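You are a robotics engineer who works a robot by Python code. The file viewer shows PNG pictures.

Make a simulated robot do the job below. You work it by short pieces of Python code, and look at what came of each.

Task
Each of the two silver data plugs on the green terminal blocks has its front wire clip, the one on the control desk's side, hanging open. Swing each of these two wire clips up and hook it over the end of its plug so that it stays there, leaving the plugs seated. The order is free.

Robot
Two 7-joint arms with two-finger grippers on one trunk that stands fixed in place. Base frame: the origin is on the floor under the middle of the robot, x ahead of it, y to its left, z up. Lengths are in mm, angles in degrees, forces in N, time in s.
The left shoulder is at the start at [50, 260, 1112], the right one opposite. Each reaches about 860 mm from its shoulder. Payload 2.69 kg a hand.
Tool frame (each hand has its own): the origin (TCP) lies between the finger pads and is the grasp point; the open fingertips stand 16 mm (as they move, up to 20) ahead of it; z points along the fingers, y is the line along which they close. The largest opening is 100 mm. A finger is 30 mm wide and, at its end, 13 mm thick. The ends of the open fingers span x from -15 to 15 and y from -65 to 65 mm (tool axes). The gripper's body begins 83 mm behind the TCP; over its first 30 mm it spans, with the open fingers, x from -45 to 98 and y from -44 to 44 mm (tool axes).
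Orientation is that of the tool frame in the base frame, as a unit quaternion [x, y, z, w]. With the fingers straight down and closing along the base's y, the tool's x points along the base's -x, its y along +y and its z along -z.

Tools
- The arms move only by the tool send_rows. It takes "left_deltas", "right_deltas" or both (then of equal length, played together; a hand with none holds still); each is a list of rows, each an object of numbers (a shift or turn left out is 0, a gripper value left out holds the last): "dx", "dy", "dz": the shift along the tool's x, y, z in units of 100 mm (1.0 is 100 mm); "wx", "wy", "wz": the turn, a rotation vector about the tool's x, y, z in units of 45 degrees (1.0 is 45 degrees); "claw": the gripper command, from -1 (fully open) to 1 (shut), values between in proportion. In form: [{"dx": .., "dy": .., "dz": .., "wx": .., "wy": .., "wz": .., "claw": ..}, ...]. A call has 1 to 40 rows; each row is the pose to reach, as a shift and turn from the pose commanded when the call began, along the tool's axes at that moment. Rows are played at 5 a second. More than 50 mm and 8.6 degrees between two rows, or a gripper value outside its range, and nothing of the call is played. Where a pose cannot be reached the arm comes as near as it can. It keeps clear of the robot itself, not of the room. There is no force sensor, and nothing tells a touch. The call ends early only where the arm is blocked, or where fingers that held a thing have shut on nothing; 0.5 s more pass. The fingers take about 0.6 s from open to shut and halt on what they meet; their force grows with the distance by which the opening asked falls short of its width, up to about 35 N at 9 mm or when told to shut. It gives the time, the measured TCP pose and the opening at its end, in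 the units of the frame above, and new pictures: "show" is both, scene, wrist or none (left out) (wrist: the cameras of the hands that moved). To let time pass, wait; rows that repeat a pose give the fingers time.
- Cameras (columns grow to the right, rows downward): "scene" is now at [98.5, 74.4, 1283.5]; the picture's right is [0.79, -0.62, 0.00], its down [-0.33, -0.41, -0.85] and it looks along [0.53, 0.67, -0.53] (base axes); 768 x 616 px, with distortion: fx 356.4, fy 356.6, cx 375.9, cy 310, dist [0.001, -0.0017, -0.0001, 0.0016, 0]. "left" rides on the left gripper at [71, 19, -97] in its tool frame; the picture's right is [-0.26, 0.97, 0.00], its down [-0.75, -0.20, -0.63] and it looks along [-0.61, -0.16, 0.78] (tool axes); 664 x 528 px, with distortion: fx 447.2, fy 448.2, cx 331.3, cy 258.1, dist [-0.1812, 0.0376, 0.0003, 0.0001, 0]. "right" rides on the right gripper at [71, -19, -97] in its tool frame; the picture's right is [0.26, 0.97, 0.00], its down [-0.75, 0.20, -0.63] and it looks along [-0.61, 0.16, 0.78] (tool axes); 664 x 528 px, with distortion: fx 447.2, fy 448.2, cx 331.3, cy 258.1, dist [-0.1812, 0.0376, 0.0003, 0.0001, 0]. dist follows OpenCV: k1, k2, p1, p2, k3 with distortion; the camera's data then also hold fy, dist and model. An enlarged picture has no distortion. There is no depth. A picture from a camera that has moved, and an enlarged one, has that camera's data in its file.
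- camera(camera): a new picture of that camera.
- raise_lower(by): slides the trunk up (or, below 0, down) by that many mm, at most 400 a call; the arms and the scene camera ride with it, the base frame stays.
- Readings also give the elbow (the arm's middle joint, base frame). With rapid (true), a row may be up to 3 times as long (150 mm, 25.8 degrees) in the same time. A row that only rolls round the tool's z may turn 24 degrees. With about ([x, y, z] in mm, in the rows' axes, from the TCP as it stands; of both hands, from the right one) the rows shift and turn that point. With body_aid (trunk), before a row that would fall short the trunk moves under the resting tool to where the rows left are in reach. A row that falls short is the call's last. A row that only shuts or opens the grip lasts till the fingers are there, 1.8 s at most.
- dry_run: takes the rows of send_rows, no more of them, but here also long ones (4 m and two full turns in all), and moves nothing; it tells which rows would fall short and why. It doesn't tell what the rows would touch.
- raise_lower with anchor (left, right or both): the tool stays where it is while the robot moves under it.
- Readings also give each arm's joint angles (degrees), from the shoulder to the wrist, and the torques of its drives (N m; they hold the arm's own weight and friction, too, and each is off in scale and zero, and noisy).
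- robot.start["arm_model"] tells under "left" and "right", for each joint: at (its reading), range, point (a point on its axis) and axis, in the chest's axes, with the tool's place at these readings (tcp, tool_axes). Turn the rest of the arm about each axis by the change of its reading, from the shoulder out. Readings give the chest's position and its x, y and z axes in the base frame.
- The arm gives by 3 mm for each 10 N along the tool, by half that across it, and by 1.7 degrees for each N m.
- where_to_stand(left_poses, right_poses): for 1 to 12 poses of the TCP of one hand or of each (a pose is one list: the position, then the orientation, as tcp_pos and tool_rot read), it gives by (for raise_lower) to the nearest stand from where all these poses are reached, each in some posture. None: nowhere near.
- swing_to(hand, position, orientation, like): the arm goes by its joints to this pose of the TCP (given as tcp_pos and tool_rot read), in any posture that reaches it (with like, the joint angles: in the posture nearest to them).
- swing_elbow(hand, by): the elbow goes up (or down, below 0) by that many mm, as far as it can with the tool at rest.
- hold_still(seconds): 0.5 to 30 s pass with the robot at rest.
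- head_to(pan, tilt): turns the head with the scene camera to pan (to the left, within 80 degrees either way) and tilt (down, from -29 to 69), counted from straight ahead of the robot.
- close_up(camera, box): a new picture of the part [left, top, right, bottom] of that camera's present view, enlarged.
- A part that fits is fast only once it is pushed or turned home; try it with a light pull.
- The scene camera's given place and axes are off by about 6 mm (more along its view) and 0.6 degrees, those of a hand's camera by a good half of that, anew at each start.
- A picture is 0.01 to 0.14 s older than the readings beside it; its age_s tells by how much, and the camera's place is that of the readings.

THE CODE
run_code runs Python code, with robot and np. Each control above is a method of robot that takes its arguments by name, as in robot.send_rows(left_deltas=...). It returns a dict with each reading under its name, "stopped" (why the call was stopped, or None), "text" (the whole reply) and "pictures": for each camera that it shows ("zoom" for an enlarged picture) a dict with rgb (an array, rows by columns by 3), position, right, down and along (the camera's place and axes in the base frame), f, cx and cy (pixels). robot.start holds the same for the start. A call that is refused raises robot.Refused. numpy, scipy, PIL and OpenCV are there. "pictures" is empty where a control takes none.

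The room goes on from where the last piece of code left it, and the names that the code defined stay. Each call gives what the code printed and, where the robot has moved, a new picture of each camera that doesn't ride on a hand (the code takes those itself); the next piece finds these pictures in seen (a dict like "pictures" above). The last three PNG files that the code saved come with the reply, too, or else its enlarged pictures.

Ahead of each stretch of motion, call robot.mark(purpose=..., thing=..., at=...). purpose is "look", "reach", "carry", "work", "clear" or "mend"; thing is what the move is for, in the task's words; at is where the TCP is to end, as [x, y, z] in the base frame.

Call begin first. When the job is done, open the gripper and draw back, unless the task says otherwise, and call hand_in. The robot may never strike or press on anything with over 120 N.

Request:
begin()

```text
The code runs in /workdir/runs/start0.
clock: 0.0
left_tcp_pos: [400.0, 449.4, 1033.1]
left_tool_rot: [-0.002, 1.0, -0.001, 0.0]
left_gripper_width: 100.3
left_joint angles: [-16.2, 110.4, 24.9, 107.3, 110.9, -91.2, 24.8]
left_joint torques: [8.52, 10.54, 7.39, -1.14, -0.08, -0.17, -0.16]
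left_elbow: [102.0, 567.8, 1223.8]
right_tcp_pos: [445.0, 9.8, 1094.0]
right_tool_rot: [0.001, 1.0, 0.0, 0.0]
right_gripper_width: 100.0
right_joint angles: [109.9, 8.9, -82.9, 83.1, -71.3, 102.0, -102.6]
right_joint torques: [15.04, 0.85, 6.15, -3.8, -0.02, 0.18, 0.02]
right_elbow: [359.2, -288.3, 1227.0]
trunk travel left (down, up): [-170.0, 153.0]
chest position: [-0.0, 0.1, 1112.2]
chest axes: [[1.0, 0.0, 0.0], [0.0, 1.0, 0.0], [0.0, 0.0, 1.0]]
head pan, tilt: [51.8, 31.8]
at 0 s; pictures: scene
```

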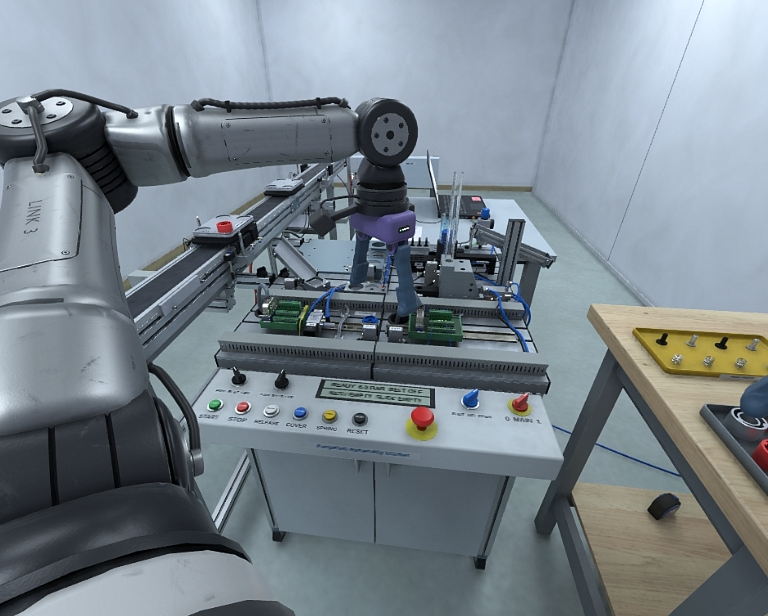

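```python
print(robot.start.keys())
print(robot.start['arm_model'])
from PIL import Image
def save(p,name):
    Image.fromarray(p['rgb']).save(name)
def cam(p):
    return {k:(np.round(v,4) if k!='rgb' else v.shape) if not isinstance(v,str) else v for k,v in p.items()}
a=robot.close_up(camera='scene',box=[235,265,363,367]);save(a['pictures']['zoom'],'a.png');print(cam(a['pictures']['zoom']))
b=robot.close_up(camera='scene',box=[370,275,498,377]);save(b['pictures']['zoom'],'b.png')
c=robot.camera(camera='left');save(c['pictures']['left'],'c.png');print(cam(c['pictures']['left']))
print(cam(robot.start['pictures']['scene']))
```

```text
dict_keys(['stopped', 'text', 'clock', 'left_tcp_pos', 'left_tool_rot', 'left_gripper_width', 'left_joint angles', 'left_joint torques', 'left_elbow', 'right_tcp_pos', 'right_tool_rot', 'right_gripper_width', 'right_joint angles', 'right_joint torques', 'right_elbow', 'trunk travel left (down, up)', 'chest position', 'chest axes', 'head pan, tilt', 'pictures', 'arm_model'])
{'left': {'at': [-16.17, 110.36, 24.92, 107.32, 110.89, -91.22, 24.83], 'range': [[-66.0, 170.0], [-23.0, 147.0], [-147.0, 147.0], [2.0, 144.0], [-164.0, 164.0], [-115.0, 115.0], [-172.0, 172.0]], 'point': [[50.0, 191.4, 0.0], [50.0, 260.0, 0.0], [59.6, 352.8, 33.1], [101.6, 566.5, 112.8], [202.2, 540.6, 122.1], [399.8, 449.4, 126.8], [399.8, 449.4, 71.8]], 'axis': [[0.0, -1.0, 0.0], [0.9604, 0.0, -0.2786], [-0.0969, -0.9376, -0.3341], [0.1677, 0.3155, -0.934], [-0.9078, 0.4189, -0.0215], [-0.419, -0.908, -0.0002], [-0.0003, -0.0001, 1.0]], 'slides': [False, False, False, False, False, False, False], 'tcp': [399.8, 449.4, -78.2], 'tool_axes': [[-1.0, -0.001, -0.0003], [-0.001, 1.0, 0.0001], [0.0003, 0.0001, -1.0]]}, 'right': {'at': [109.88, 8.9, -82.91, 83.1, -71.32, 101.95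, -102.57], 'range': [[-66.0, 170.0], [-23.0, 147.0], [-147.0, 147.0], [2.0, 144.0], [-164.0, 164.0], [-115.0, 115.0], [-172.0, 172.0]], 'point': [[50.0, -191.4, 0.0], [50.0, -260.0, 0.0], [142.0, -275.3, 33.3], [358.6, -291.4, 114.2], [398.7, -199.1, 141.7], [445.1, 8.7, 186.9], [445.1, 8.7, 131.9]], 'axis': [[0.0, -1.0, 0.0], [0.3401, 0.0, -0.9404], [0.9291, -0.1547, 0.336], [-0.3555, -0.1219, 0.9267], [0.2132, 0.9547, 0.2074], [-0.976, 0.218, 0.0], [0.0001, 0.0003, -1.0]], 'slides': [False, False, False, False, False, False, False], 'tcp': [445.1, 8.7, -18.1], 'tool_axes': [[-1.0, 0.0004, -0.0001], [0.0004, 1.0, 0.0003], [0.0001, 0.0003, -1.0]]}}
{'position': array([  98.5,   74.4, 1283.5]), 'right': array([ 0.7857, -0.6186,  0.    ]), 'down': array([-0.3256, -0.4135, -0.8503]), 'along': array([ 0.526 ,  0.6681, -0.5263]), 'f': np.float64(2134.2), 'cx': np.float64(845.3), 'cy': np.float64(271.1), 'age_s': np.float64(0.036), 'rgb': (614, 768, 3)}
{'position': array([ 329.9,  467.5, 1131.2]), 'right': array([2.566e-01, 9.665e-01, 9.000e-04]), 'down': array([ 0.7507, -0.1999,  0.6298]), 'along': array([ 0.6089, -0.1609, -0.7768]), 'f': np.float64(447.2), 'cx': np.float64(331.3), 'cy': np.float64(258.1), 'fy': np.float64(448.2), 'dist': array([-1.812e-01,  3.760e-02,  3.000e-04,  1.000e-04,  0.000e+00]), 'model': 'radial', 'age_s': np.float64(0.027), 'rgb': (528, 664, 3)}
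{'position': array([  98.5,   74.4, 1283.5]), 'right': array([ 0.7857, -0.6186,  0.    ]), 'down': array([-0.3256, -0.4135, -0.8503]), 'along': array([ 0.526 ,  0.6681, -0.5263]), 'f': np.float64(356.4), 'cx': np.float64(375.9), 'cy': np.float64(310.0), 'fy': np.float64(356.6), 'dist': array([ 0.001 , -0.0017, -0.0001,  0.0016,  0.    ]), 'model': 'radial', 'age_s': np.float64(0.036), 'rgb': (616, 768, 3)}
at 0 s; pictures: a.png, b.png, c.png
```

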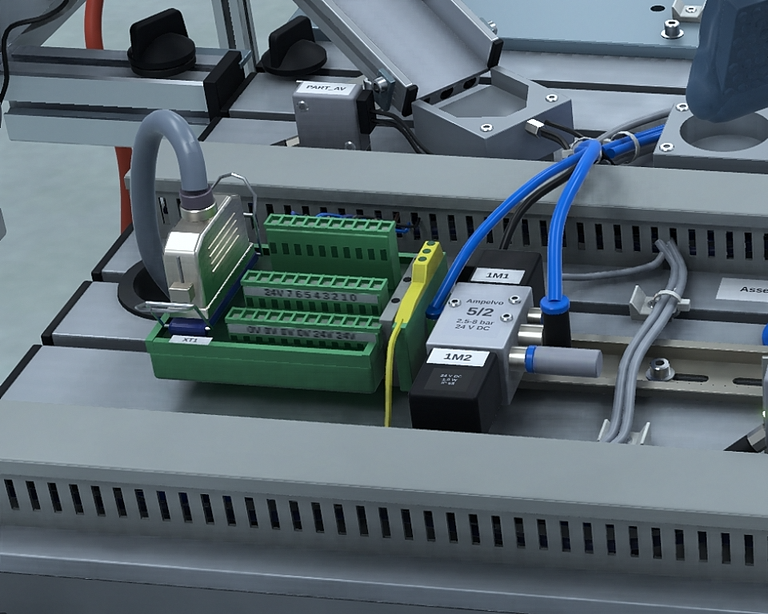

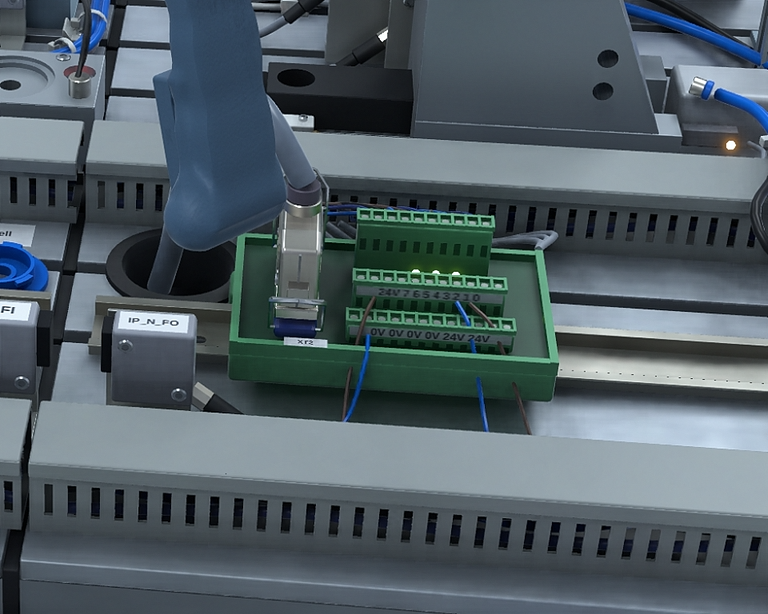

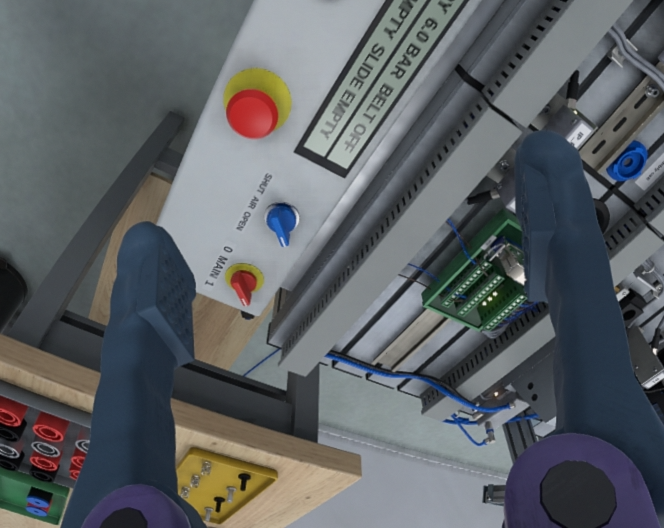

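```python
P={}
def zoom(camn,box,name):
    r=robot.close_up(camera=camn,box=box);p=r['pictures']['zoom'];P[name]=p;save(p,name+'.png');return p
P['s0']=robot.start['pictures']['scene'];P['l0']=c['pictures']['left'];P['a']=a['pictures']['zoom'];P['b']=b['pictures']['zoom']
zoom('scene',[246,278,300,332],'a2')
zoom('scene',[395,295,445,340],'b2')
zoom('left',[450,200,560,310],'c2')
for k in ['a2','b2','c2']: print(cam(P[k]))
```

```text
{'position': array([  98.5,   74.4, 1283.5]), 'right': array([ 0.7857, -0.6186,  0.    ]), 'down': array([-0.3256, -0.4135, -0.8503]), 'along': array([ 0.526 ,  0.6681, -0.5263]), 'f': np.float64(4052.8), 'cx': np.float64(1555.5), 'cy': np.float64(364.3), 'age_s': np.float64(0.036), 'rgb': (614, 768, 3)}
{'position': array([  98.5,   74.4, 1283.5]), 'right': array([ 0.7857, -0.6186,  0.    ]), 'down': array([-0.3256, -0.4135, -0.8503]), 'along': array([ 0.526 ,  0.6681, -0.5263]), 'f': np.float64(4870.7), 'cx': np.float64(-218.7), 'cy': np.float64(204.3), 'age_s': np.float64(0.036), 'rgb': (614, 768, 3)}
{'position': array([ 329.9,  467.5, 1131.2]), 'right': array([2.566e-01, 9.665e-01, 9.000e-04]), 'down': array([ 0.7507, -0.1999,  0.6298]), 'along': array([ 0.6089, -0.1609, -0.7768]), 'f': np.float64(2022.4), 'cx': np.float64(-485.9), 'cy': np.float64(276.7), 'age_s': np.float64(0.027), 'rgb': (524, 664, 3)}
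at 0 s; pictures: a2.png, b2.png, c2.png
```

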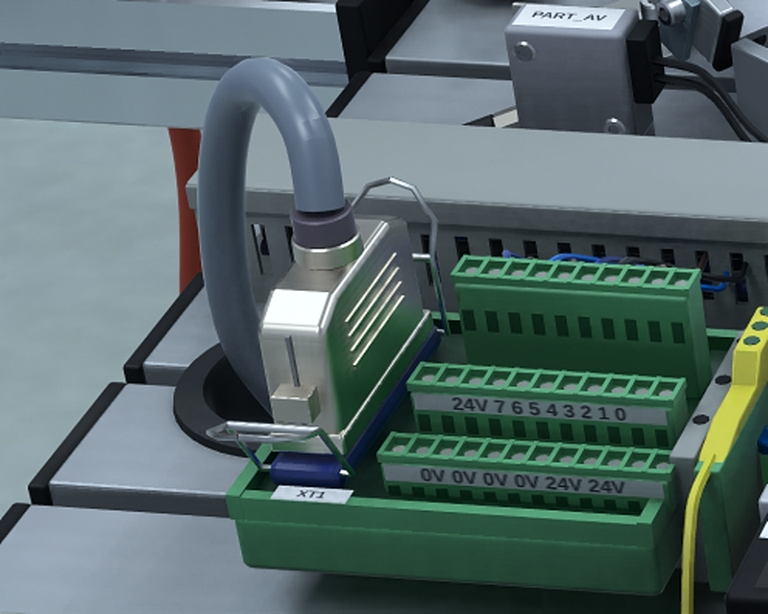

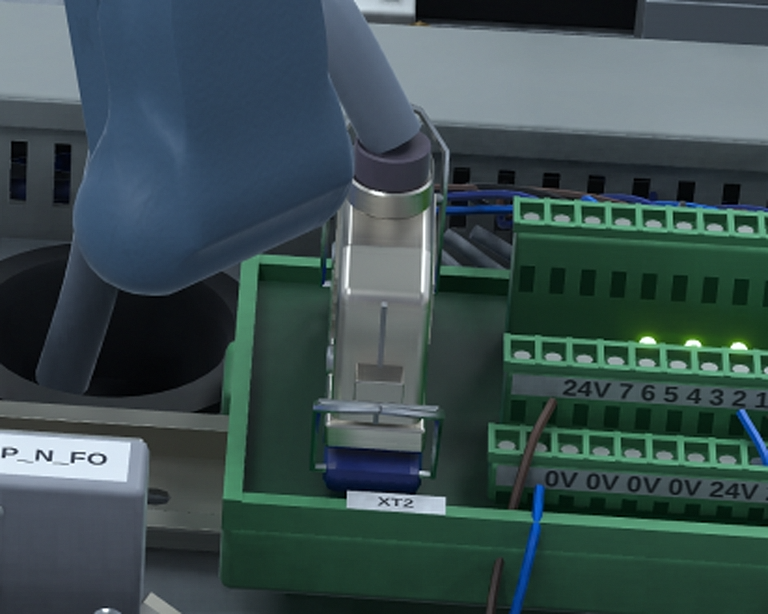

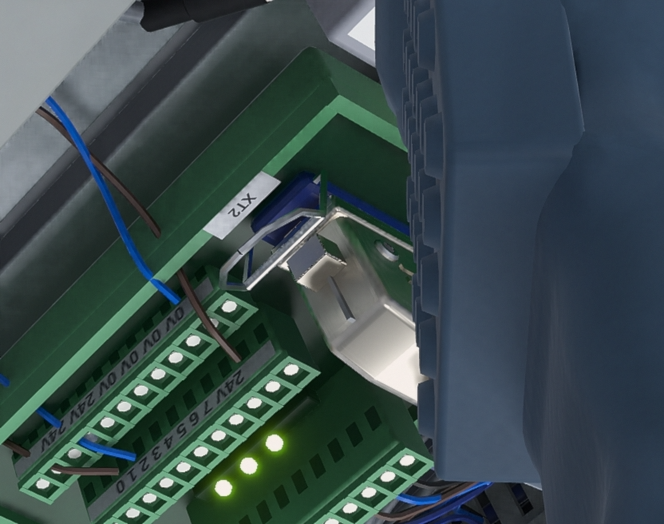

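```python
import cv2
def ray(p,u,v):
    if 'dist' in p:
        K=np.array([[p['f'],0,p['cx']],[0,p['fy'],p['cy']],[0,0,1]])
        x,y=cv2.undistortPointsIter(np.array([[[u,v]]],float),K,np.array(p['dist'],float),None,None,(3,50,1e-9))[0,0]
    else:
        x=(u-p['cx'])/p['f'];y=(v-p['cy'])/p['f']
    d=np.array(p['along'])+x*np.array(p['right'])+y*np.array(p['down'])
    return np.array(p['position'],float),d/np.linalg.norm(d)
def tri(*obs):
    A=np.zeros((3,3));bb=np.zeros(3);R=[]
    for n,u,v in obs:
        o,d=ray(P[n],u,v);M=np.eye(3)-np.outer(d,d);A+=M;bb+=M@o;R.append((o,M))
    X=np.linalg.solve(A,bb)
    return np.round(X,1),[round(float(np.linalg.norm(M@(X-o))),2) for o,M in R]
def proj(p,X):
    X=np.atleast_2d(X)-np.array(p['position'])
    x=X@np.array(p['right']);y=X@np.array(p['down']);z=X@np.array(p['along']);x=x/z;y=y/z
    fy=p['f']
    if 'dist' in p:
        k1,k2,p1,p2,k3=p['dist'];r2=x*x+y*y;s=1+k1*r2+k2*r2*r2+k3*r2**3
        x,y=x*s+2*p1*x*y+p2*(r2+2*x*x),y*s+p1*(r2+2*y*y)+2*p2*x*y;fy=p['fy']
    return np.c_[p['f']*x+p['cx'],fy*y+p['cy']]
def onz(n,u,v,z):
    o,d=ray(P[n],u,v);return np.round(o+d*(z-o[2])/d[2],1)
for nm,o1,o2 in [('TL',(347,491),(281,182)),('TR',(446,496),(222,239)),('BR',(445,515),(204,228)),('BL',(347,510),(261,171)),
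   ('boxFL top',(223,499),(337,95)),('boxFLbot',(222,586),(312,46)),('led1',(648,342),(275,442)),('led3',(739,347),(223,488)),('apex',(378,409),(224,268)),('lug top FL',(356,379),(317,234))]:
    print(nm,tri(('b2',*o1),('c2',*o2)))
print('estop',tri(('s0',422,415),('l0',252,113)))
print('duct end',tri(('s0',548,364),('l0',280,366)))
```

```text
TL (array([604.5, 556.4, 798.5]), [1.93, 1.93])
TR (array([615.8, 543.9, 799.4]), [1.81, 1.81])
BR (array([612.3, 540.5, 798.8]), [1.86, 1.86])
BL (array([600.9, 552.6, 798.1]), [1.93, 1.93])
boxFL top (array([585.6, 567.6, 798.6]), [1.77, 1.77])
boxFLbot (array([587.9, 568.9, 778.1]), [1.66, 1.66])
led1 (array([673.5, 551.6, 803.9]), [1.8, 1.8])
led3 (array([684. , 539.5, 804.9]), [1.88, 1.88])
apex (array([590.6, 536. , 833.9]), [3.64, 3.64])
lug top FL (array([603.1, 556.8, 820.7]), [0.02, 0.02])
estop (array([439.1, 373. , 786.3]), [0.2, 0.2])
duct end (array([726.2, 299.7, 804.9]), [1.66, 1.66])
at 0 s; pictures: none, as the robot has not moved
```

```python
for nm,o in [('TL',(278,485)),('TR',(354,490)),('BR',(346,504)),('BL',(270,499))]: print(nm,onz('a2',*o,798.7))
for nm,o in [('TL',(347,491)),('TR',(446,496)),('BR',(445,515)),('BL',(347,510))]: print(nm,onz('b2',*o,798.7))
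d=onz('b2',347,491,798.7)-onz('a2',278,485,798.7);print(d,np.degrees(np.arctan2(d[1],d[0])))
# duct rear top edge
pts=[onz('a',0,399,805),onz('a',768,453,805),onz('b',42,402,805),onz('b',768,451,805)];print(pts)
d=pts[-1]-pts[0];print(np.degrees(np.arctan2(d[1],d[0])))
zoom('scene',[254,300,280,326],'a3')
zoom('scene',[411,315,431,335],'b3')
zoom('left',[480,232,522,274],'c3')
for k in ['a3','b3','c3']: print(cam(P[k]))
```

```text
TL [334.6 822.1 798.7]
TR [346.7 810.1 798.7]
BR [343.1 806.  798.7]
BL [331.  818.  798.7]
TL [601.6 555.5 798.7]
TR [614.  543.8 798.7]
BR [609.8 539.9 798.7]
BL [597.6 551.4 798.7]
[ 267.  -266.6    0. ] -44.95704964859006
[array([260.4, 810.8, 805. ]), array([473.9, 598. , 805. ]), array([495.4, 574.5, 805. ]), array([682.2, 390.2, 805. ])]
-44.918382135672104
{'position': array([  98.5,   74.4, 1283.5]), 'right': array([ 0.7857, -0.6186,  0.    ]), 'down': array([-0.3256, -0.4135, -0.8503]), 'along': array([ 0.526 ,  0.6681, -0.5263]), 'f': np.float64(5581.0), 'cx': np.float64(2092.1), 'cy': np.float64(259.7), 'age_s': np.float64(0.036), 'rgb': (614, 768, 3)}
{'position': array([  98.5,   74.4, 1283.5]), 'right': array([ 0.7857, -0.6186,  0.    ]), 'down': array([-0.3256, -0.4135, -0.8503]), 'along': array([ 0.526 ,  0.6681, -0.5263]), 'f': np.float64(5581.0), 'cx': np.float64(-322.0), 'cy': np.float64(72.2), 'age_s': np.float64(0.036), 'rgb': (614, 768, 3)}
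{'position': array([ 329.9,  467.5, 1131.2]), 'right': array([2.566e-01, 9.665e-01, 9.000e-04]), 'down': array([ 0.7507, -0.1999,  0.6298]), 'along': array([ 0.6089, -0.1609, -0.7768]), 'f': np.float64(5393.2), 'cx': np.float64(-1773.7), 'cy': np.float64(325.9), 'age_s': np.float64(0.027), 'rgb': (524, 664, 3)}
at 0 s; pictures: a3.png, b3.png, c3.png
```

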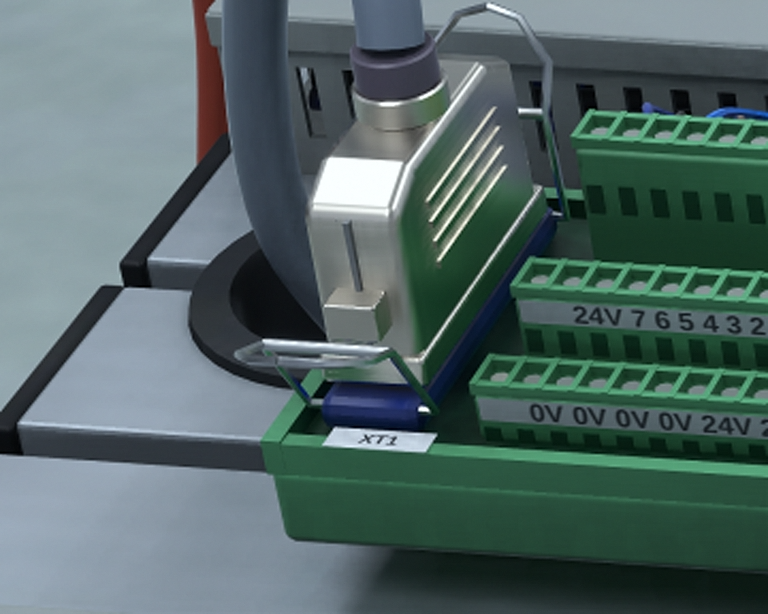

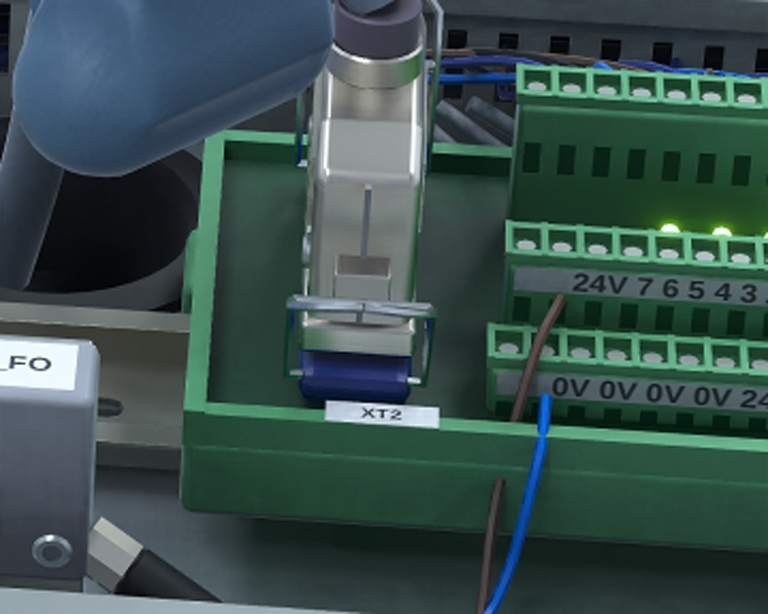

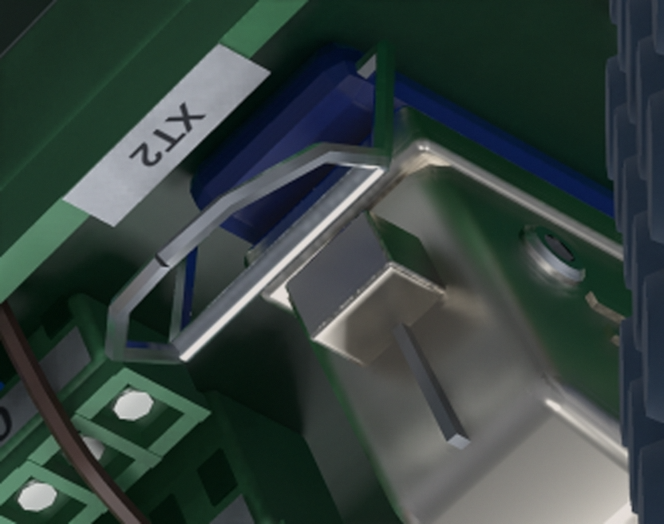

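```python
s2=np.sqrt(.5)
U=np.array([s2,-s2,0]);V=np.array([s2,s2,0]);Z=np.array([0,0,1.])
S=np.c_[U,V,Z]
def st(X): return np.round(np.array(X)@S,1)
def ba(x): return S@np.array(x,float)
for nm,o1,o2 in [('labTL',(326,401),(270,72)),('labTR',(439,407),(112,226)),('pivL',(288,374),(385,45)),('barL',(291,303),(385,165)),('barR',(434,312),(176,356)),('apex',(362,307),(162,261)),
 ('lugFL',(335,272),(389,263)),('lugFR',(388,275),(313,338)),('lugBL',(337,256),(445,293)),('lugBR',(390,259),(365,365)),('rib',(368,187),(457,441)),('shoulderL',(291,302),(325,153)),('shoulderR',(433,311),(115,352)),('plugTopFL',(317,181),(550,398))]:
    X,e=tri(('b3',*o1),('c3',*o2));print(nm,st(X),e)
print(st(P['s0']['position']),st(P['l0']['position']))
print(st([50,260,1112]),st([50,-260,1112]),st(robot.start['left_tcp_pos']))
def onu(n,u,v,uu):
    o,d=ray(P[n],u,v);return st(o+d*(uu-o@U)/(d@U))
def onv(n,u,v,vv):
    o,d=ray(P[n],u,v);return st(o+d*(vv-o@V)/(d@V))
print(st(onz('a3',334,427,798.7)),st(onz('a3',438,433,798.7)),st(onz('b3',326,401,798.7)),st(onz('b3',439,407,798.7)))
```

```text
labTL [ 34.  820.6 798.6] [1.9, 1.9]
labTR [ 50.8 819.6 799.6] [1.9, 1.9]
pivL [ 27.9 826.5 798.7] [1.62, 1.62]
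barL [ 27.9 818.5 817.8] [2.34, 2.34]
barR [ 48.9 817.2 818.6] [2.17, 2.17]
apex [ 37.8 801.8 829. ] [2.19, 2.19]
lugFL [ 33.9 823.6 820.1] [1.95, 1.95]
lugFR [ 41.8 823.6 820.3] [2.03, 2.03]
lugBL [ 34.3 830.1 818.9] [2.12, 2.12]
lugBR [ 42.1 829.4 819.4] [2.11, 2.11]
rib [ 38.  829.  832.4] [2.23, 2.23]
shoulderL [ 27.5 809.8 823.3] [1.86, 1.86]
shoulderR [ 48.2 808.5 824.5] [1.99, 1.99]
plugTopFL [ 31.  831.2 832.3] [3.06, 3.06]
[  17.   122.3 1283.5] [ -97.3  563.8 1131.2]
[-148.5  219.2 1112. ] [ 219.2 -148.5 1112. ] [ -34.9  600.6 1033.1]
[-344.4  817.6  798.7] [-327.5  818.   798.7] [ 32.6 818.1 798.7] [ 49.5 818.5 798.7]
at 0 s; pictures: none, as the robot has not moved
```

```python
zoom('scene',[300,190,460,325],'g1')
zoom('left',[60,200,260,400],'g2')
zoom('scene',[110,150,360,370],'g3')
for nm,o in [('rear pivR',(565,217)),('rear barR',(545,113)),('rear shR',(548,66)),('fr pivR',(436,412)),('fr barR',(390,352))]:
    print(nm,onu('a3',*o,-329.5))
print('rear apex',onu('a3',488,7,-340),'front apex',onu('a3',262,357,-340))
print('fr pivL',onu('a3',308,403,-350.5),'fr barL',onu('a3',265,345,-350.5))
print('XT2 piv',onv('b3',288,374,824),onv('b3',426,381,824))
```

```text
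rear pivR [-329.5  881.1  800.1]
rear barR [-329.5  880.2  820.7]
rear shR [-329.5  884.3  827.3]
fr pivR [-329.5  822.5  799.5]
fr barR [-329.5  811.1  818. ]
rear apex [-340.   888.4  835.4] front apex [-340.   791.4  828.9]
fr pivL [-350.5  822.5  799.6] fr barL [-350.5  812.7  816.7]
XT2 piv [ 26.7 824.  799.1] [ 47.5 824.  799.5]
at 0 s; pictures: g1.png, g2.png, g3.png
```

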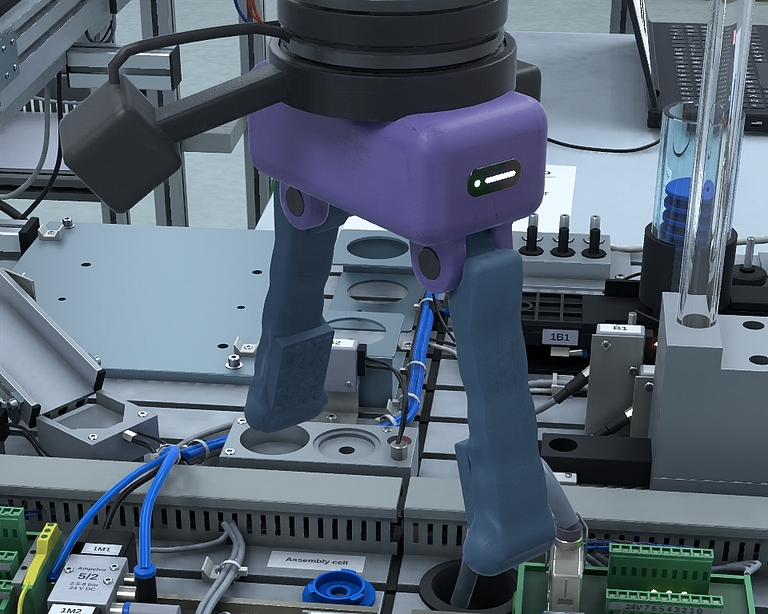

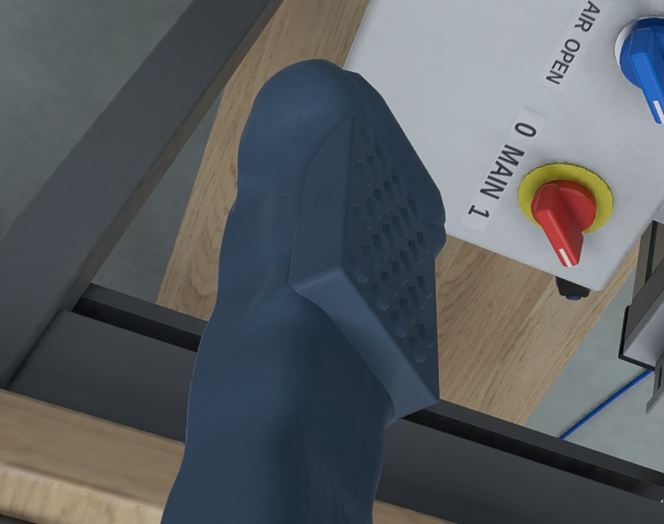

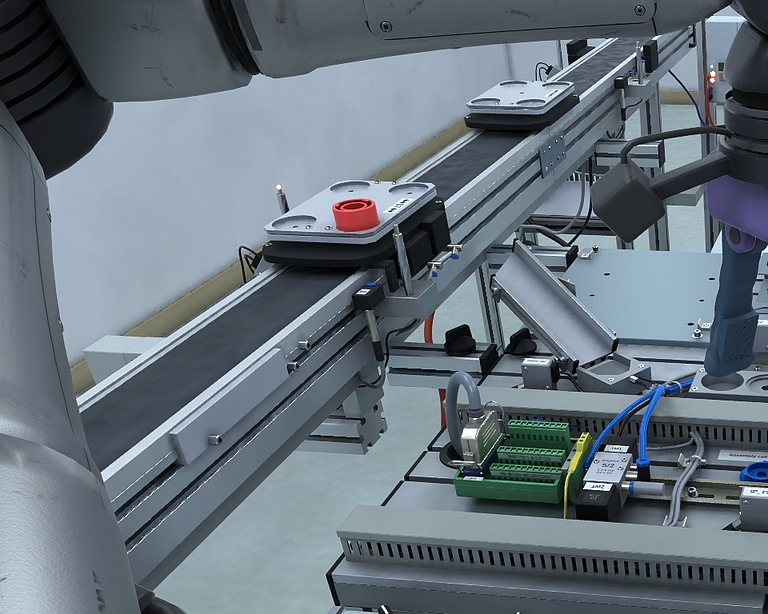

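```python
for nm,o in [('rail top near',(105,470)),('rail top mid',(345,275)),('rail bottom',(150,580)),('pallet corner',(378,236)),('guide plate',(280,350)),('bracket',(420,312)),('fitting',(458,252)),('hang',(366,450))]:
    oo,d=ray(P['g3'],*o);d=d@S;print(nm,[tuple(st(onz('g3',*o,z))) for z in (850,900,950,1000)])
from scipy.spatial.transform import Rotation as Rot, Slerp
def ori(lean_u=0,lean_v=0,yaw=0):
    # tool x=-U, y=+V, z down; lean_u: wrist leans to +U; lean_v: wrist leans to -V
    R0=np.c_[-U,V,-Z]
    return Rot.from_rotvec(U*np.radians(lean_v))*Rot.from_rotvec(V*np.radians(lean_u))*Rot.from_rotvec(Z*np.radians(yaw))*Rot.from_matrix(R0)
print(np.round(S.T@ori(20,10).as_matrix(),2))
for lu,lv in [(0,0),(20,0),(20,15)]:
    q=list(ori(lu,lv).as_quat())
    r=robot.where_to_stand(left_poses=[list(ba(x))+q for x in ([38,770,835],[38,810,845],[-340,760,835],[-340,810,845])]);print(r['text'])
cmd_p=np.array(robot.start['left_tcp_pos'],float);cmd_R=Rot.from_quat(robot.start['left_tool_rot'])
def rows_for(poses,claws=None):
    rows=[]
    for i,(p,R) in enumerate(poses):
        d=cmd_R.inv().apply(np.array(p)-cmd_p)/100;w=np.degrees((cmd_R.inv()*R).as_rotvec())/45
        r=dict(dx=d[0],dy=d[1],dz=d[2],wx=w[0],wy=w[1],wz=w[2]);r={k:float(v) for k,v in r.items()}
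        if claws is not None and claws[i] is not None:r['claw']=float(claws[i])
        rows.append(r)
    return rows
for lu,lv in [(0,0),(20,0),(20,15),(0,15),(0,30)]:
    R=ori(lu,lv)
    print(lu,lv,robot.dry_run(left_deltas=rows_for([(ba(x),R) for x in ([38,760,900],[38,770,835],[38,810,845],[-340,760,880],[-340,760,835],[-340,810,845])]))['text'])
```

```text
rail top near [(np.float64(-595.5), np.float64(718.9), np.float64(850.0)), (np.float64(-524.8), np.float64(650.1), np.float64(900.0)), (np.float64(-454.2), np.float64(581.3), np.float64(950.0)), (np.float64(-383.5), np.float64(512.5), np.float64(1000.0))]
rail top mid [(np.float64(-604.8), np.float64(1131.3), np.float64(850.0)), (np.float64(-533.0), np.float64(1015.0), np.float64(900.0)), (np.float64(-461.2), np.float64(898.5), np.float64(950.0)), (np.float64(-389.5), np.float64(782.1), np.float64(1000.0))]
rail bottom [(np.float64(-470.3), np.float64(595.6), np.float64(850.0)), (np.float64(-414.1), np.float64(541.1), np.float64(900.0)), (np.float64(-357.9), np.float64(486.4), np.float64(950.0)), (np.float64(-301.7), np.float64(431.9), np.float64(1000.0))]
pallet corner [(np.float64(-626.4), np.float64(1259.3), np.float64(850.0)), (np.float64(-552.3), np.float64(1128.1), np.float64(900.0)), (np.float64(-478.0), np.float64(997.0), np.float64(950.0)), (np.float64(-403.8), np.float64(865.9), np.float64(1000.0))]
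guide plate [(np.float64(-573.7), np.float64(939.1), np.float64(850.0)), (np.float64(-505.5), np.float64(844.9), np.float64(900.0)), (np.float64(-437.4), np.float64(750.7), np.float64(950.0)), (np.float64(-369.3), np.float64(656.5), np.float64(1000.0))]
bracket [(np.float64(-475.3), np.float64(1042.4), np.float64(850.0)), (np.float64(-418.5), np.float64(936.3), np.float64(900.0)), (np.float64(-361.8), np.float64(830.1), np.float64(950.0)), (np.float64(-305.0), np.float64(724.0), np.float64(1000.0))]
fitting [(np.float64(-504.4), np.float64(1217.3), np.float64(850.0)), (np.float64(-444.3), np.float64(1091.0), np.float64(900.0)), (np.float64(-384.0), np.float64(964.7), np.float64(950.0)), (np.float64(-323.9), np.float64(838.4), np.float64(1000.0))]
hang [(np.float64(-402.6), np.float64(772.2), np.float64(850.0)), (np.float64(-354.2), np.float64(697.3), np.float64(900.0)), (np.float64(-305.8), np.float64(622.4), np.float64(950.0)), (np.float64(-257.3), np.float64(547.4), np.float64(1000.0))]
[[-0.94 -0.   -0.34]
 [-0.06  0.98  0.16]
 [ 0.34  0.17 -0.93]]
by: None
by: None
by: -100.0
0 0 left hand would fall short: row 3 (row 3: joint 1, 2 at its end (1 is at the shoulder); short by 32.0 mm and 0.0 degrees; another posture of the arm reaches the last pose; with body_aid the robot looks for a place from which the rows are in reach)
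20 0 left hand would fall short: row 2, 3, 4 (row 2: joint 1, 2 at its end (1 is at the shoulder); short by 62.0 mm and 0.0 degrees; another posture of the arm reaches the last pose; with body_aid the robot looks for a place from which the rows are in reach)
20 15 left hand would fall short: row 2, 3 (row 2: joint 1, 2 at its end (1 is at the shoulder); short by 10.0 mm and 0.0 degrees; another posture of the arm reaches the last pose; with body_aid the robot looks for a place from which the rows are in reach)
0 15 every row is in reach
0 30 every row is in reach
at 0 s; pictures: scene
```

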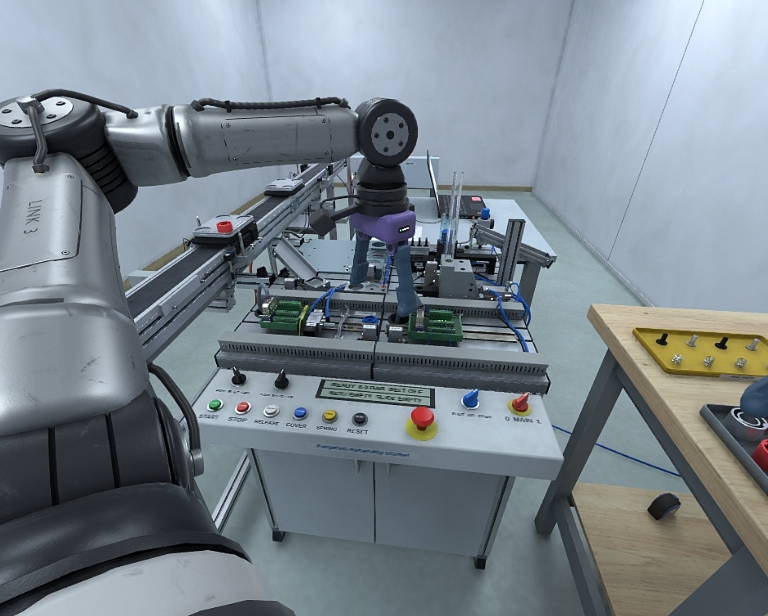

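```python
cmd_p=np.array([399.9,449.4,1033.6]);cmd_R=Rot.from_quat([-0.0005,1,0,0])
LOG=[]
def play(poses,claws=None,**kw):
    global cmd_p,cmd_R
    r=robot.send_rows(left_deltas=rows_for(poses,claws),**kw)
    cmd_p=np.array(poses[-1][0],float);cmd_R=poses[-1][1]
    Rm=Rot.from_quat(r['left_tool_rot'])
    print('stopped',r['stopped'],'t',r['clock'],'cmd',st(cmd_p),'meas',st(r['left_tcp_pos']),'roterr',np.round(np.degrees((Rm*cmd_R.inv()).as_rotvec())@S,2),'w',r['left_gripper_width'])
    print(' q',r['left_joint angles'],'tau',r['left_joint torques'],'elbow',st(r['left_elbow']),'chest',r['chest position'])
    LOG.append(r)
    return r
def line(p1,R1,n,ease=True):
    sl=Slerp([0,1],Rot.concatenate([cmd_R,R1]));out=[]
    for i in range(1,n+1):
        t=i/n;s=(1-np.cos(np.pi*t))/2 if ease else t
        out.append((cmd_p+(np.array(p1)-cmd_p)*s,sl(min(s,1))))
    return out
R2=ori(0,30)
tgt=ba([38,742,872])
ps=line(tgt,R2,12)
print(robot.dry_run(left_deltas=rows_for(ps))['text'])
robot.mark(purpose='reach',thing='front wire clip of the right data plug (XT2)',at=[float(x) for x in tgt])
r=play(ps,[1]*12,show='wrist')
P['l1']=r['pictures']['left'];save(P['l1'],'l1.png');print(r['text'])
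def zoom_at(camn,ref,Xst,half,name):
    u,v=proj(P[ref],ba(Xst))[0]
    return zoom(camn,[int(u-half*1.25),int(v-half),int(u+half*1.25),int(v+half)],name)
zoom_at('left','l1',[38,818,818],70,'l1z')
```

```text
every row is in reach
stopped None t 2.9 cmd [ 38. 742. 872.] meas [ 37.5 742.1 871.9] roterr [-0.01  0.01 -0.05] w 0.0
 q [-52.4, 127.6, 23.9, 96.2, 75.0, -50.2, 1.7] tau [13.76, 5.89, 6.62, -1.57, -0.48, -0.1, -0.18] elbow [-203.8  526.2 1223.6] chest [-0.0, 0.1, 1112.2]
clock: 2.9
left_tcp_pos: [551.3, 498.2, 871.9]
left_tool_rot: [0.37, 0.892, 0.239, 0.099]
left_gripper_width: 0.0
left_joint angles: [-52.4, 127.6, 23.9, 96.2, 75.0, -50.2, 1.7]
left_joint torques: [13.76, 5.89, 6.62, -1.57, -0.48, -0.1, -0.18]
left_elbow: [228.0, 516.2, 1223.6]
right_tcp_pos: [445.0, 9.8, 1094.0]
right_tool_rot: [0.001, 1.0, 0.0, 0.0]
right_gripper_width: 100.0
right_joint angles: [109.9, 8.9, -82.9, 83.1, -71.3, 102.0, -102.6]
right_joint torques: [14.85, 0.98, 6.1, -3.69, 0.01, 0.18, 0.01]
right_elbow: [359.2, -288.3, 1227.0]
left joints allow a turn about the tool's z of: [170.0, -170.0]
trunk travel left (down, up): [-170.0, 153.0]
chest position: [-0.0, 0.1, 1112.2]
chest axes: [[1.0, 0.0, 0.0], [0.0, 1.0, 0.0], [0.0, 0.0, 1.0]]
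head pan, tilt: [51.8, 31.8]
at 3 s; pictures: scene, l1.png, l1z.png
```

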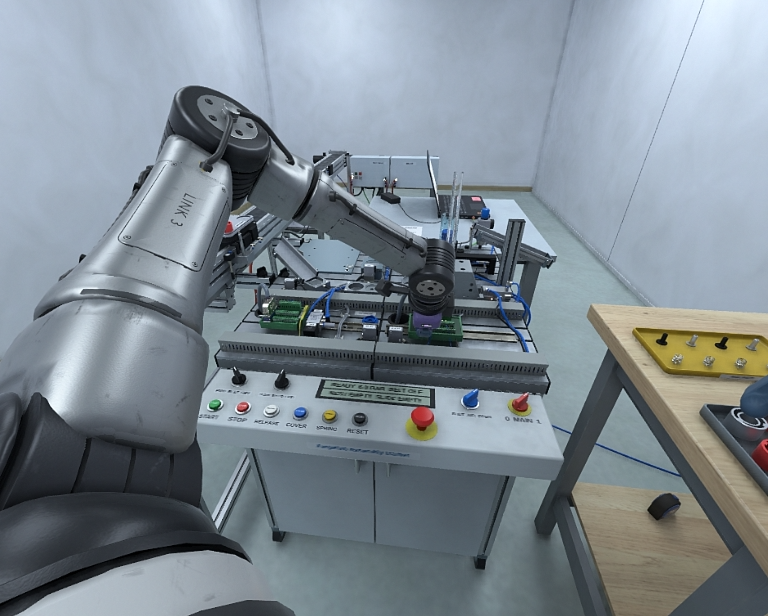

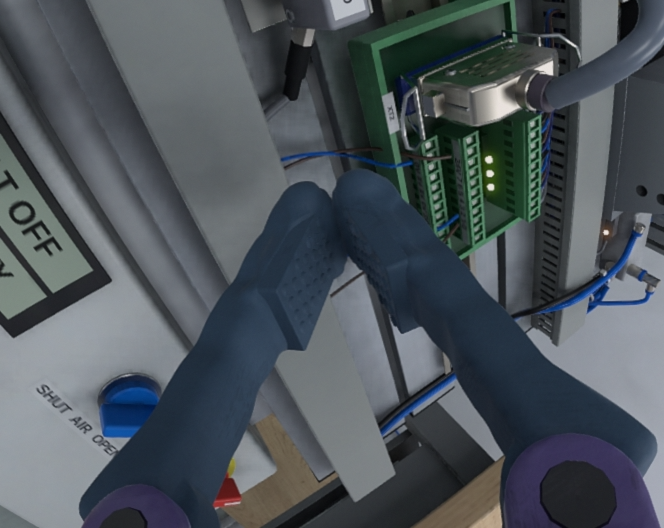

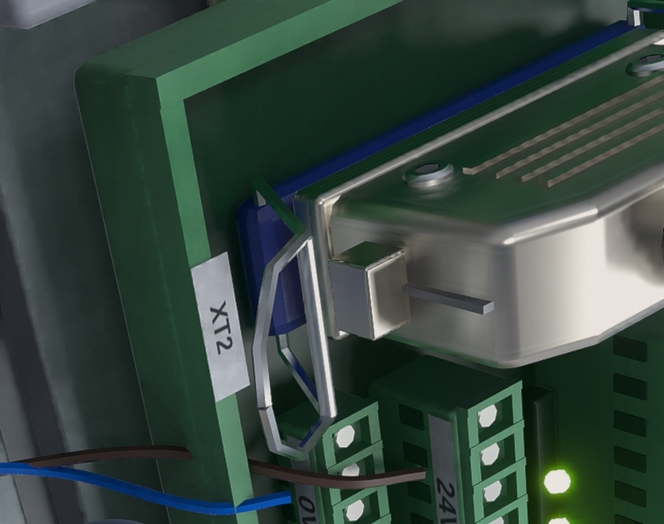

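```python
F={'labTL':((326,401),(270,72),(226,251)),'labTR':((439,407),(112,226),(248,385)),'pivL':((288,374),(385,45),(256,181)),'barL':((291,303),(385,165),(304,233)),'barR':((434,312),(176,356),(328,418)),'apex':((362,307),(162,261),(265,408)),
 'lugFL':((335,272),(389,263),(366,270)),'lugFR':((388,275),(313,338),(375,339)),'lugBL':((337,256),(445,293),(405,249)),'lugBR':((390,259),(365,365),(410,317)),'rib':((368,187),(457,441),(489,307)),'shL':((291,302),(325,153),(272,268)),'shR':((433,311),(115,352),(300,456))}
for k,(o1,o2,o3) in F.items():
    X,e=tri(('c3',*o2),('l1z',*o3));X2,e2=tri(('b3',*o1),('l1z',*o3));X3,e3=tri(('b3',*o1),('c3',*o2),('l1z',*o3));print(k,st(X),e,st(X2),e2,st(X3),e3)
zoom('left',[260,150,440,294],'f1')
zoom('left',[480,10,600,106],'f2')
print(cam(P['f1']))
```

```text
labTL [ 22.3 795.1 833.8] [0.53, 0.53] [ 33.8 813.9 803.1] [1.82, 1.82] [ 34.1 816.4 802.2] [2.48, 2.37, 2.04]
labTR [ 37.  794.3 834.8] [0.31, 0.31] [ 50.6 811.6 805.5] [2.24, 2.24] [ 50.8 814.4 804.4] [2.81, 2.63, 2.59]
pivL [ 16.9 800.5 833.4] [0.65, 0.65] [ 27.9 820.7 802.5] [1.5, 1.5] [ 28.  823.1 801.6] [2.06, 1.99, 1.7]
barL [ 13.8 787.2 858.7] [0.26, 0.26] [ 27.8 812.1 821.9] [2.23, 2.23] [ 28.2 814.8 821. ] [3.04, 2.38, 2.09]
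barR [ 34.1 790.1 854.4] [0.09, 0.09] [ 48.8 808.8 825. ] [2.84, 2.84] [ 48.9 811.8 823.9] [3.43, 2.66, 3.04]
apex [ 25.3 778.  862. ] [0.37, 0.37] [ 38.  793.7 835. ] [2.76, 2.76] [ 38.  796.6 834.1] [3.37, 2.7, 2.96]
lugFL [ 18.7 791.7 860.5] [0.28, 0.28] [ 34.1 817.8 824.5] [2.5, 2.5] [ 34.4 820.4 823.4] [2.98, 1.81, 2.44]
lugFR [ 26.8 794.  857.9] [0.15, 0.15] [ 41.9 816.8 825.6] [2.76, 2.76] [ 42.1 819.5 824.5] [3.24, 2.06, 2.8]
lugBL [ 17.3 794.  863.5] [0.14, 0.14] [ 34.5 824.8 823. ] [2.73, 2.73] [ 34.8 827.2 822. ] [3.26, 1.7, 2.53]
lugBR [ 27.2 799.5 856.7] [0.01, 0.01] [ 42.3 823.4 824.2] [2.81, 2.81] [ 42.5 826.  823.1] [3.32, 1.85, 2.7]
rib [ 23.3 798.3 868.9] [0.16, 0.16] [ 38.3 823.1 837.4] [3.29, 3.29] [ 38.5 825.7 836.3] [3.74, 1.62, 3.11]
shL [ 14.9 782.8 859.3] [0.43, 0.43] [ 27.5 803.2 827.9] [1.97, 1.97] [ 27.7 805.8 826.9] [2.55, 2.26, 2.15]
shR [ 34.6 784.3 857.1] [0.18, 0.18] [ 48.2 800.1 830.9] [2.68, 2.68] [ 48.1 802.8 829.9] [3.22, 2.71, 2.99]
{'position': array([478.9, 524.9, 966.1]), 'right': array([0.7731, 0.4095, 0.4846]), 'down': array([ 0.1849, -0.8762,  0.4452]), 'along': array([ 0.6067, -0.2545, -0.753 ]), 'f': np.float64(1598.0), 'cx': np.float64(262.8), 'cy': np.float64(393.8), 'age_s': np.float64(0.021), 'rgb': (524, 664, 3)}
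at 3 s; pictures: f1.png, f2.png
```

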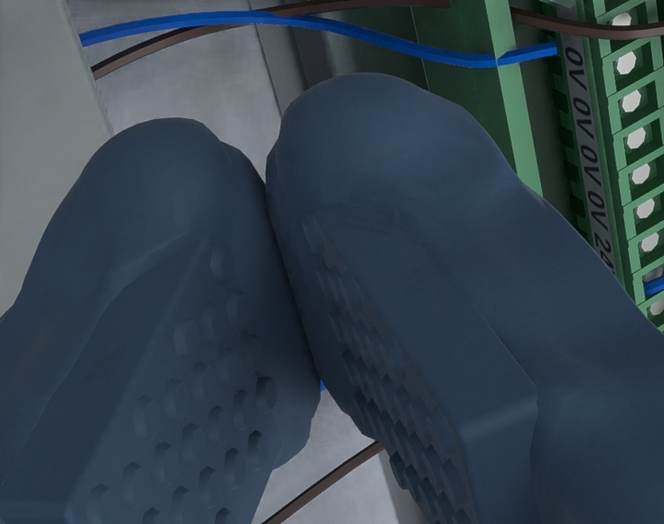

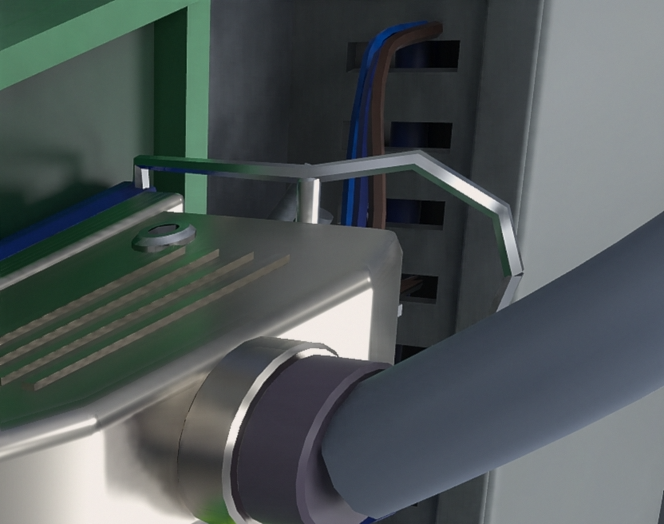

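```python
def pose_of(r): return np.array(r['left_tcp_pos'],float),Rot.from_quat(r['left_tool_rot'])
T={'l0':pose_of(robot.start),'l1':pose_of(LOG[0])}
def tool_ray(n,u,v,t):
    o,d=ray(P[n],u,v);p,R=T[t];return R.inv().apply(o-p),R.inv().apply(d)
def tool_x(n,u,v,t,x):
    o,d=tool_ray(n,u,v,t);return np.round(o+d*(x-o[0])/d[0],1)
print(tool_ray('f1',0,0,'l1')[0],tool_ray('l0',0,0,'l0')[0])
for o in [(266,180),(285,110),(320,80),(365,72),(420,85),(470,112),(520,180),(590,240),(660,328),(170,118),(100,148),(50,225),(10,310)]:
    print(o,tool_x('f1',*o,'l1',13),tool_x('f1',*o,'l1',10))
print('seam',tool_x('f1',266,185,'l1',12),tool_x('f1',320,380,'l1',-12))
for o in [(455,255),(515,318),(560,350),(620,390),(657,440),(577,494)]: print(o,tool_x('l1',*o,'l1',10),tool_x('l1',*o,'l1',20))
print('open');
for o in [(148,222),(120,250),(168,235)]: print(o,tool_x('l0',*o,'l0',13),tool_x('l0',*o,'l0',10))
for o in [(545,131),(516,150),(582,160)]: print(o,tool_x('l0',*o,'l0',13),tool_x('l0',*o,'l0',10))
zoom('scene',[365,230,500,338],'g4')
Image.fromarray(P['l0']['rgb']).resize((1328,1056),Image.LANCZOS).save('l0x.png')
Image.fromarray(P['l1']['rgb']).resize((1328,1056),Image.LANCZOS).save('l1x.png')
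```

```text
[ 70.0671143   19.03737201 -97.7571888 ] [ 70.02743196  18.18401858 -98.13628402]
(266, 180) [13.   4.3 -1.2] [10.   3.5  3.9]
(285, 110) [13.   5.8  8.1] [10.   5.1 13.6]
(320, 80) [13.   8.6 11.4] [10.   8.  17.2]
(365, 72) [13.  12.1 11. ] [10.  11.7 16.7]
(420, 85) [13.  16.   7.1] [10.  15.8 12.6]
(470, 112) [13.  19.1  1.6] [10.  19.1  6.8]
(520, 180) [13.  21.3 -8.4] [10.  21.5 -3.7]
(590, 240) [ 13.   24.6 -16.7] [ 10.   24.9 -12.4]
(660, 328) [ 13.   26.9 -26.4] [ 10.   27.3 -22.7]
(170, 118) [13.  -3.3 11.1] [10.  -4.5 16.8]
(100, 148) [13.  -8.8  8.9] [ 10.  -10.3  14.6]
(50, 225) [ 13.  -11.8  -0.6] [ 10.  -13.4   4.5]
(10, 310) [ 13.  -13.6 -10.4] [ 10.  -15.3  -5.8]
seam [12.   4.  -0.2] [-12.    2.4   7.2]
(455, 255) [ 10.   29.  -28.3] [ 20.   27.4 -39.9]
(515, 318) [ 10.   35.4 -47.4] [ 20.   32.7 -55.8]
(560, 350) [ 10.   40.2 -55.6] [ 20.   36.7 -62.6]
(620, 390) [ 10.   46.  -64.7] [ 20.   41.5 -70.2]
(657, 440) [ 10.   47.6 -73.3] [ 20.   42.9 -77.3]
(577, 494) [ 10.   34.9 -77.8] [ 20.   32.2 -81.1]
open
(148, 222) [ 13.  -54.4  10.7] [ 10.  -58.2  16.4]
(120, 250) [ 13.  -59.5  -1.3] [ 10.  -63.6   3.8]
(168, 235) [ 13.  -43.9   0.1] [ 10.  -47.2   5.3]
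(545, 131) [13.  61.4  8.9] [10.  63.7 14.5]
(516, 150) [13.  51.   2.1] [10.  52.8  7.4]
(582, 160) [13.  63.5 -8.7] [10.  65.9 -4. ]
at 3 s; pictures: g4.png, l0x.png, l1x.png
```

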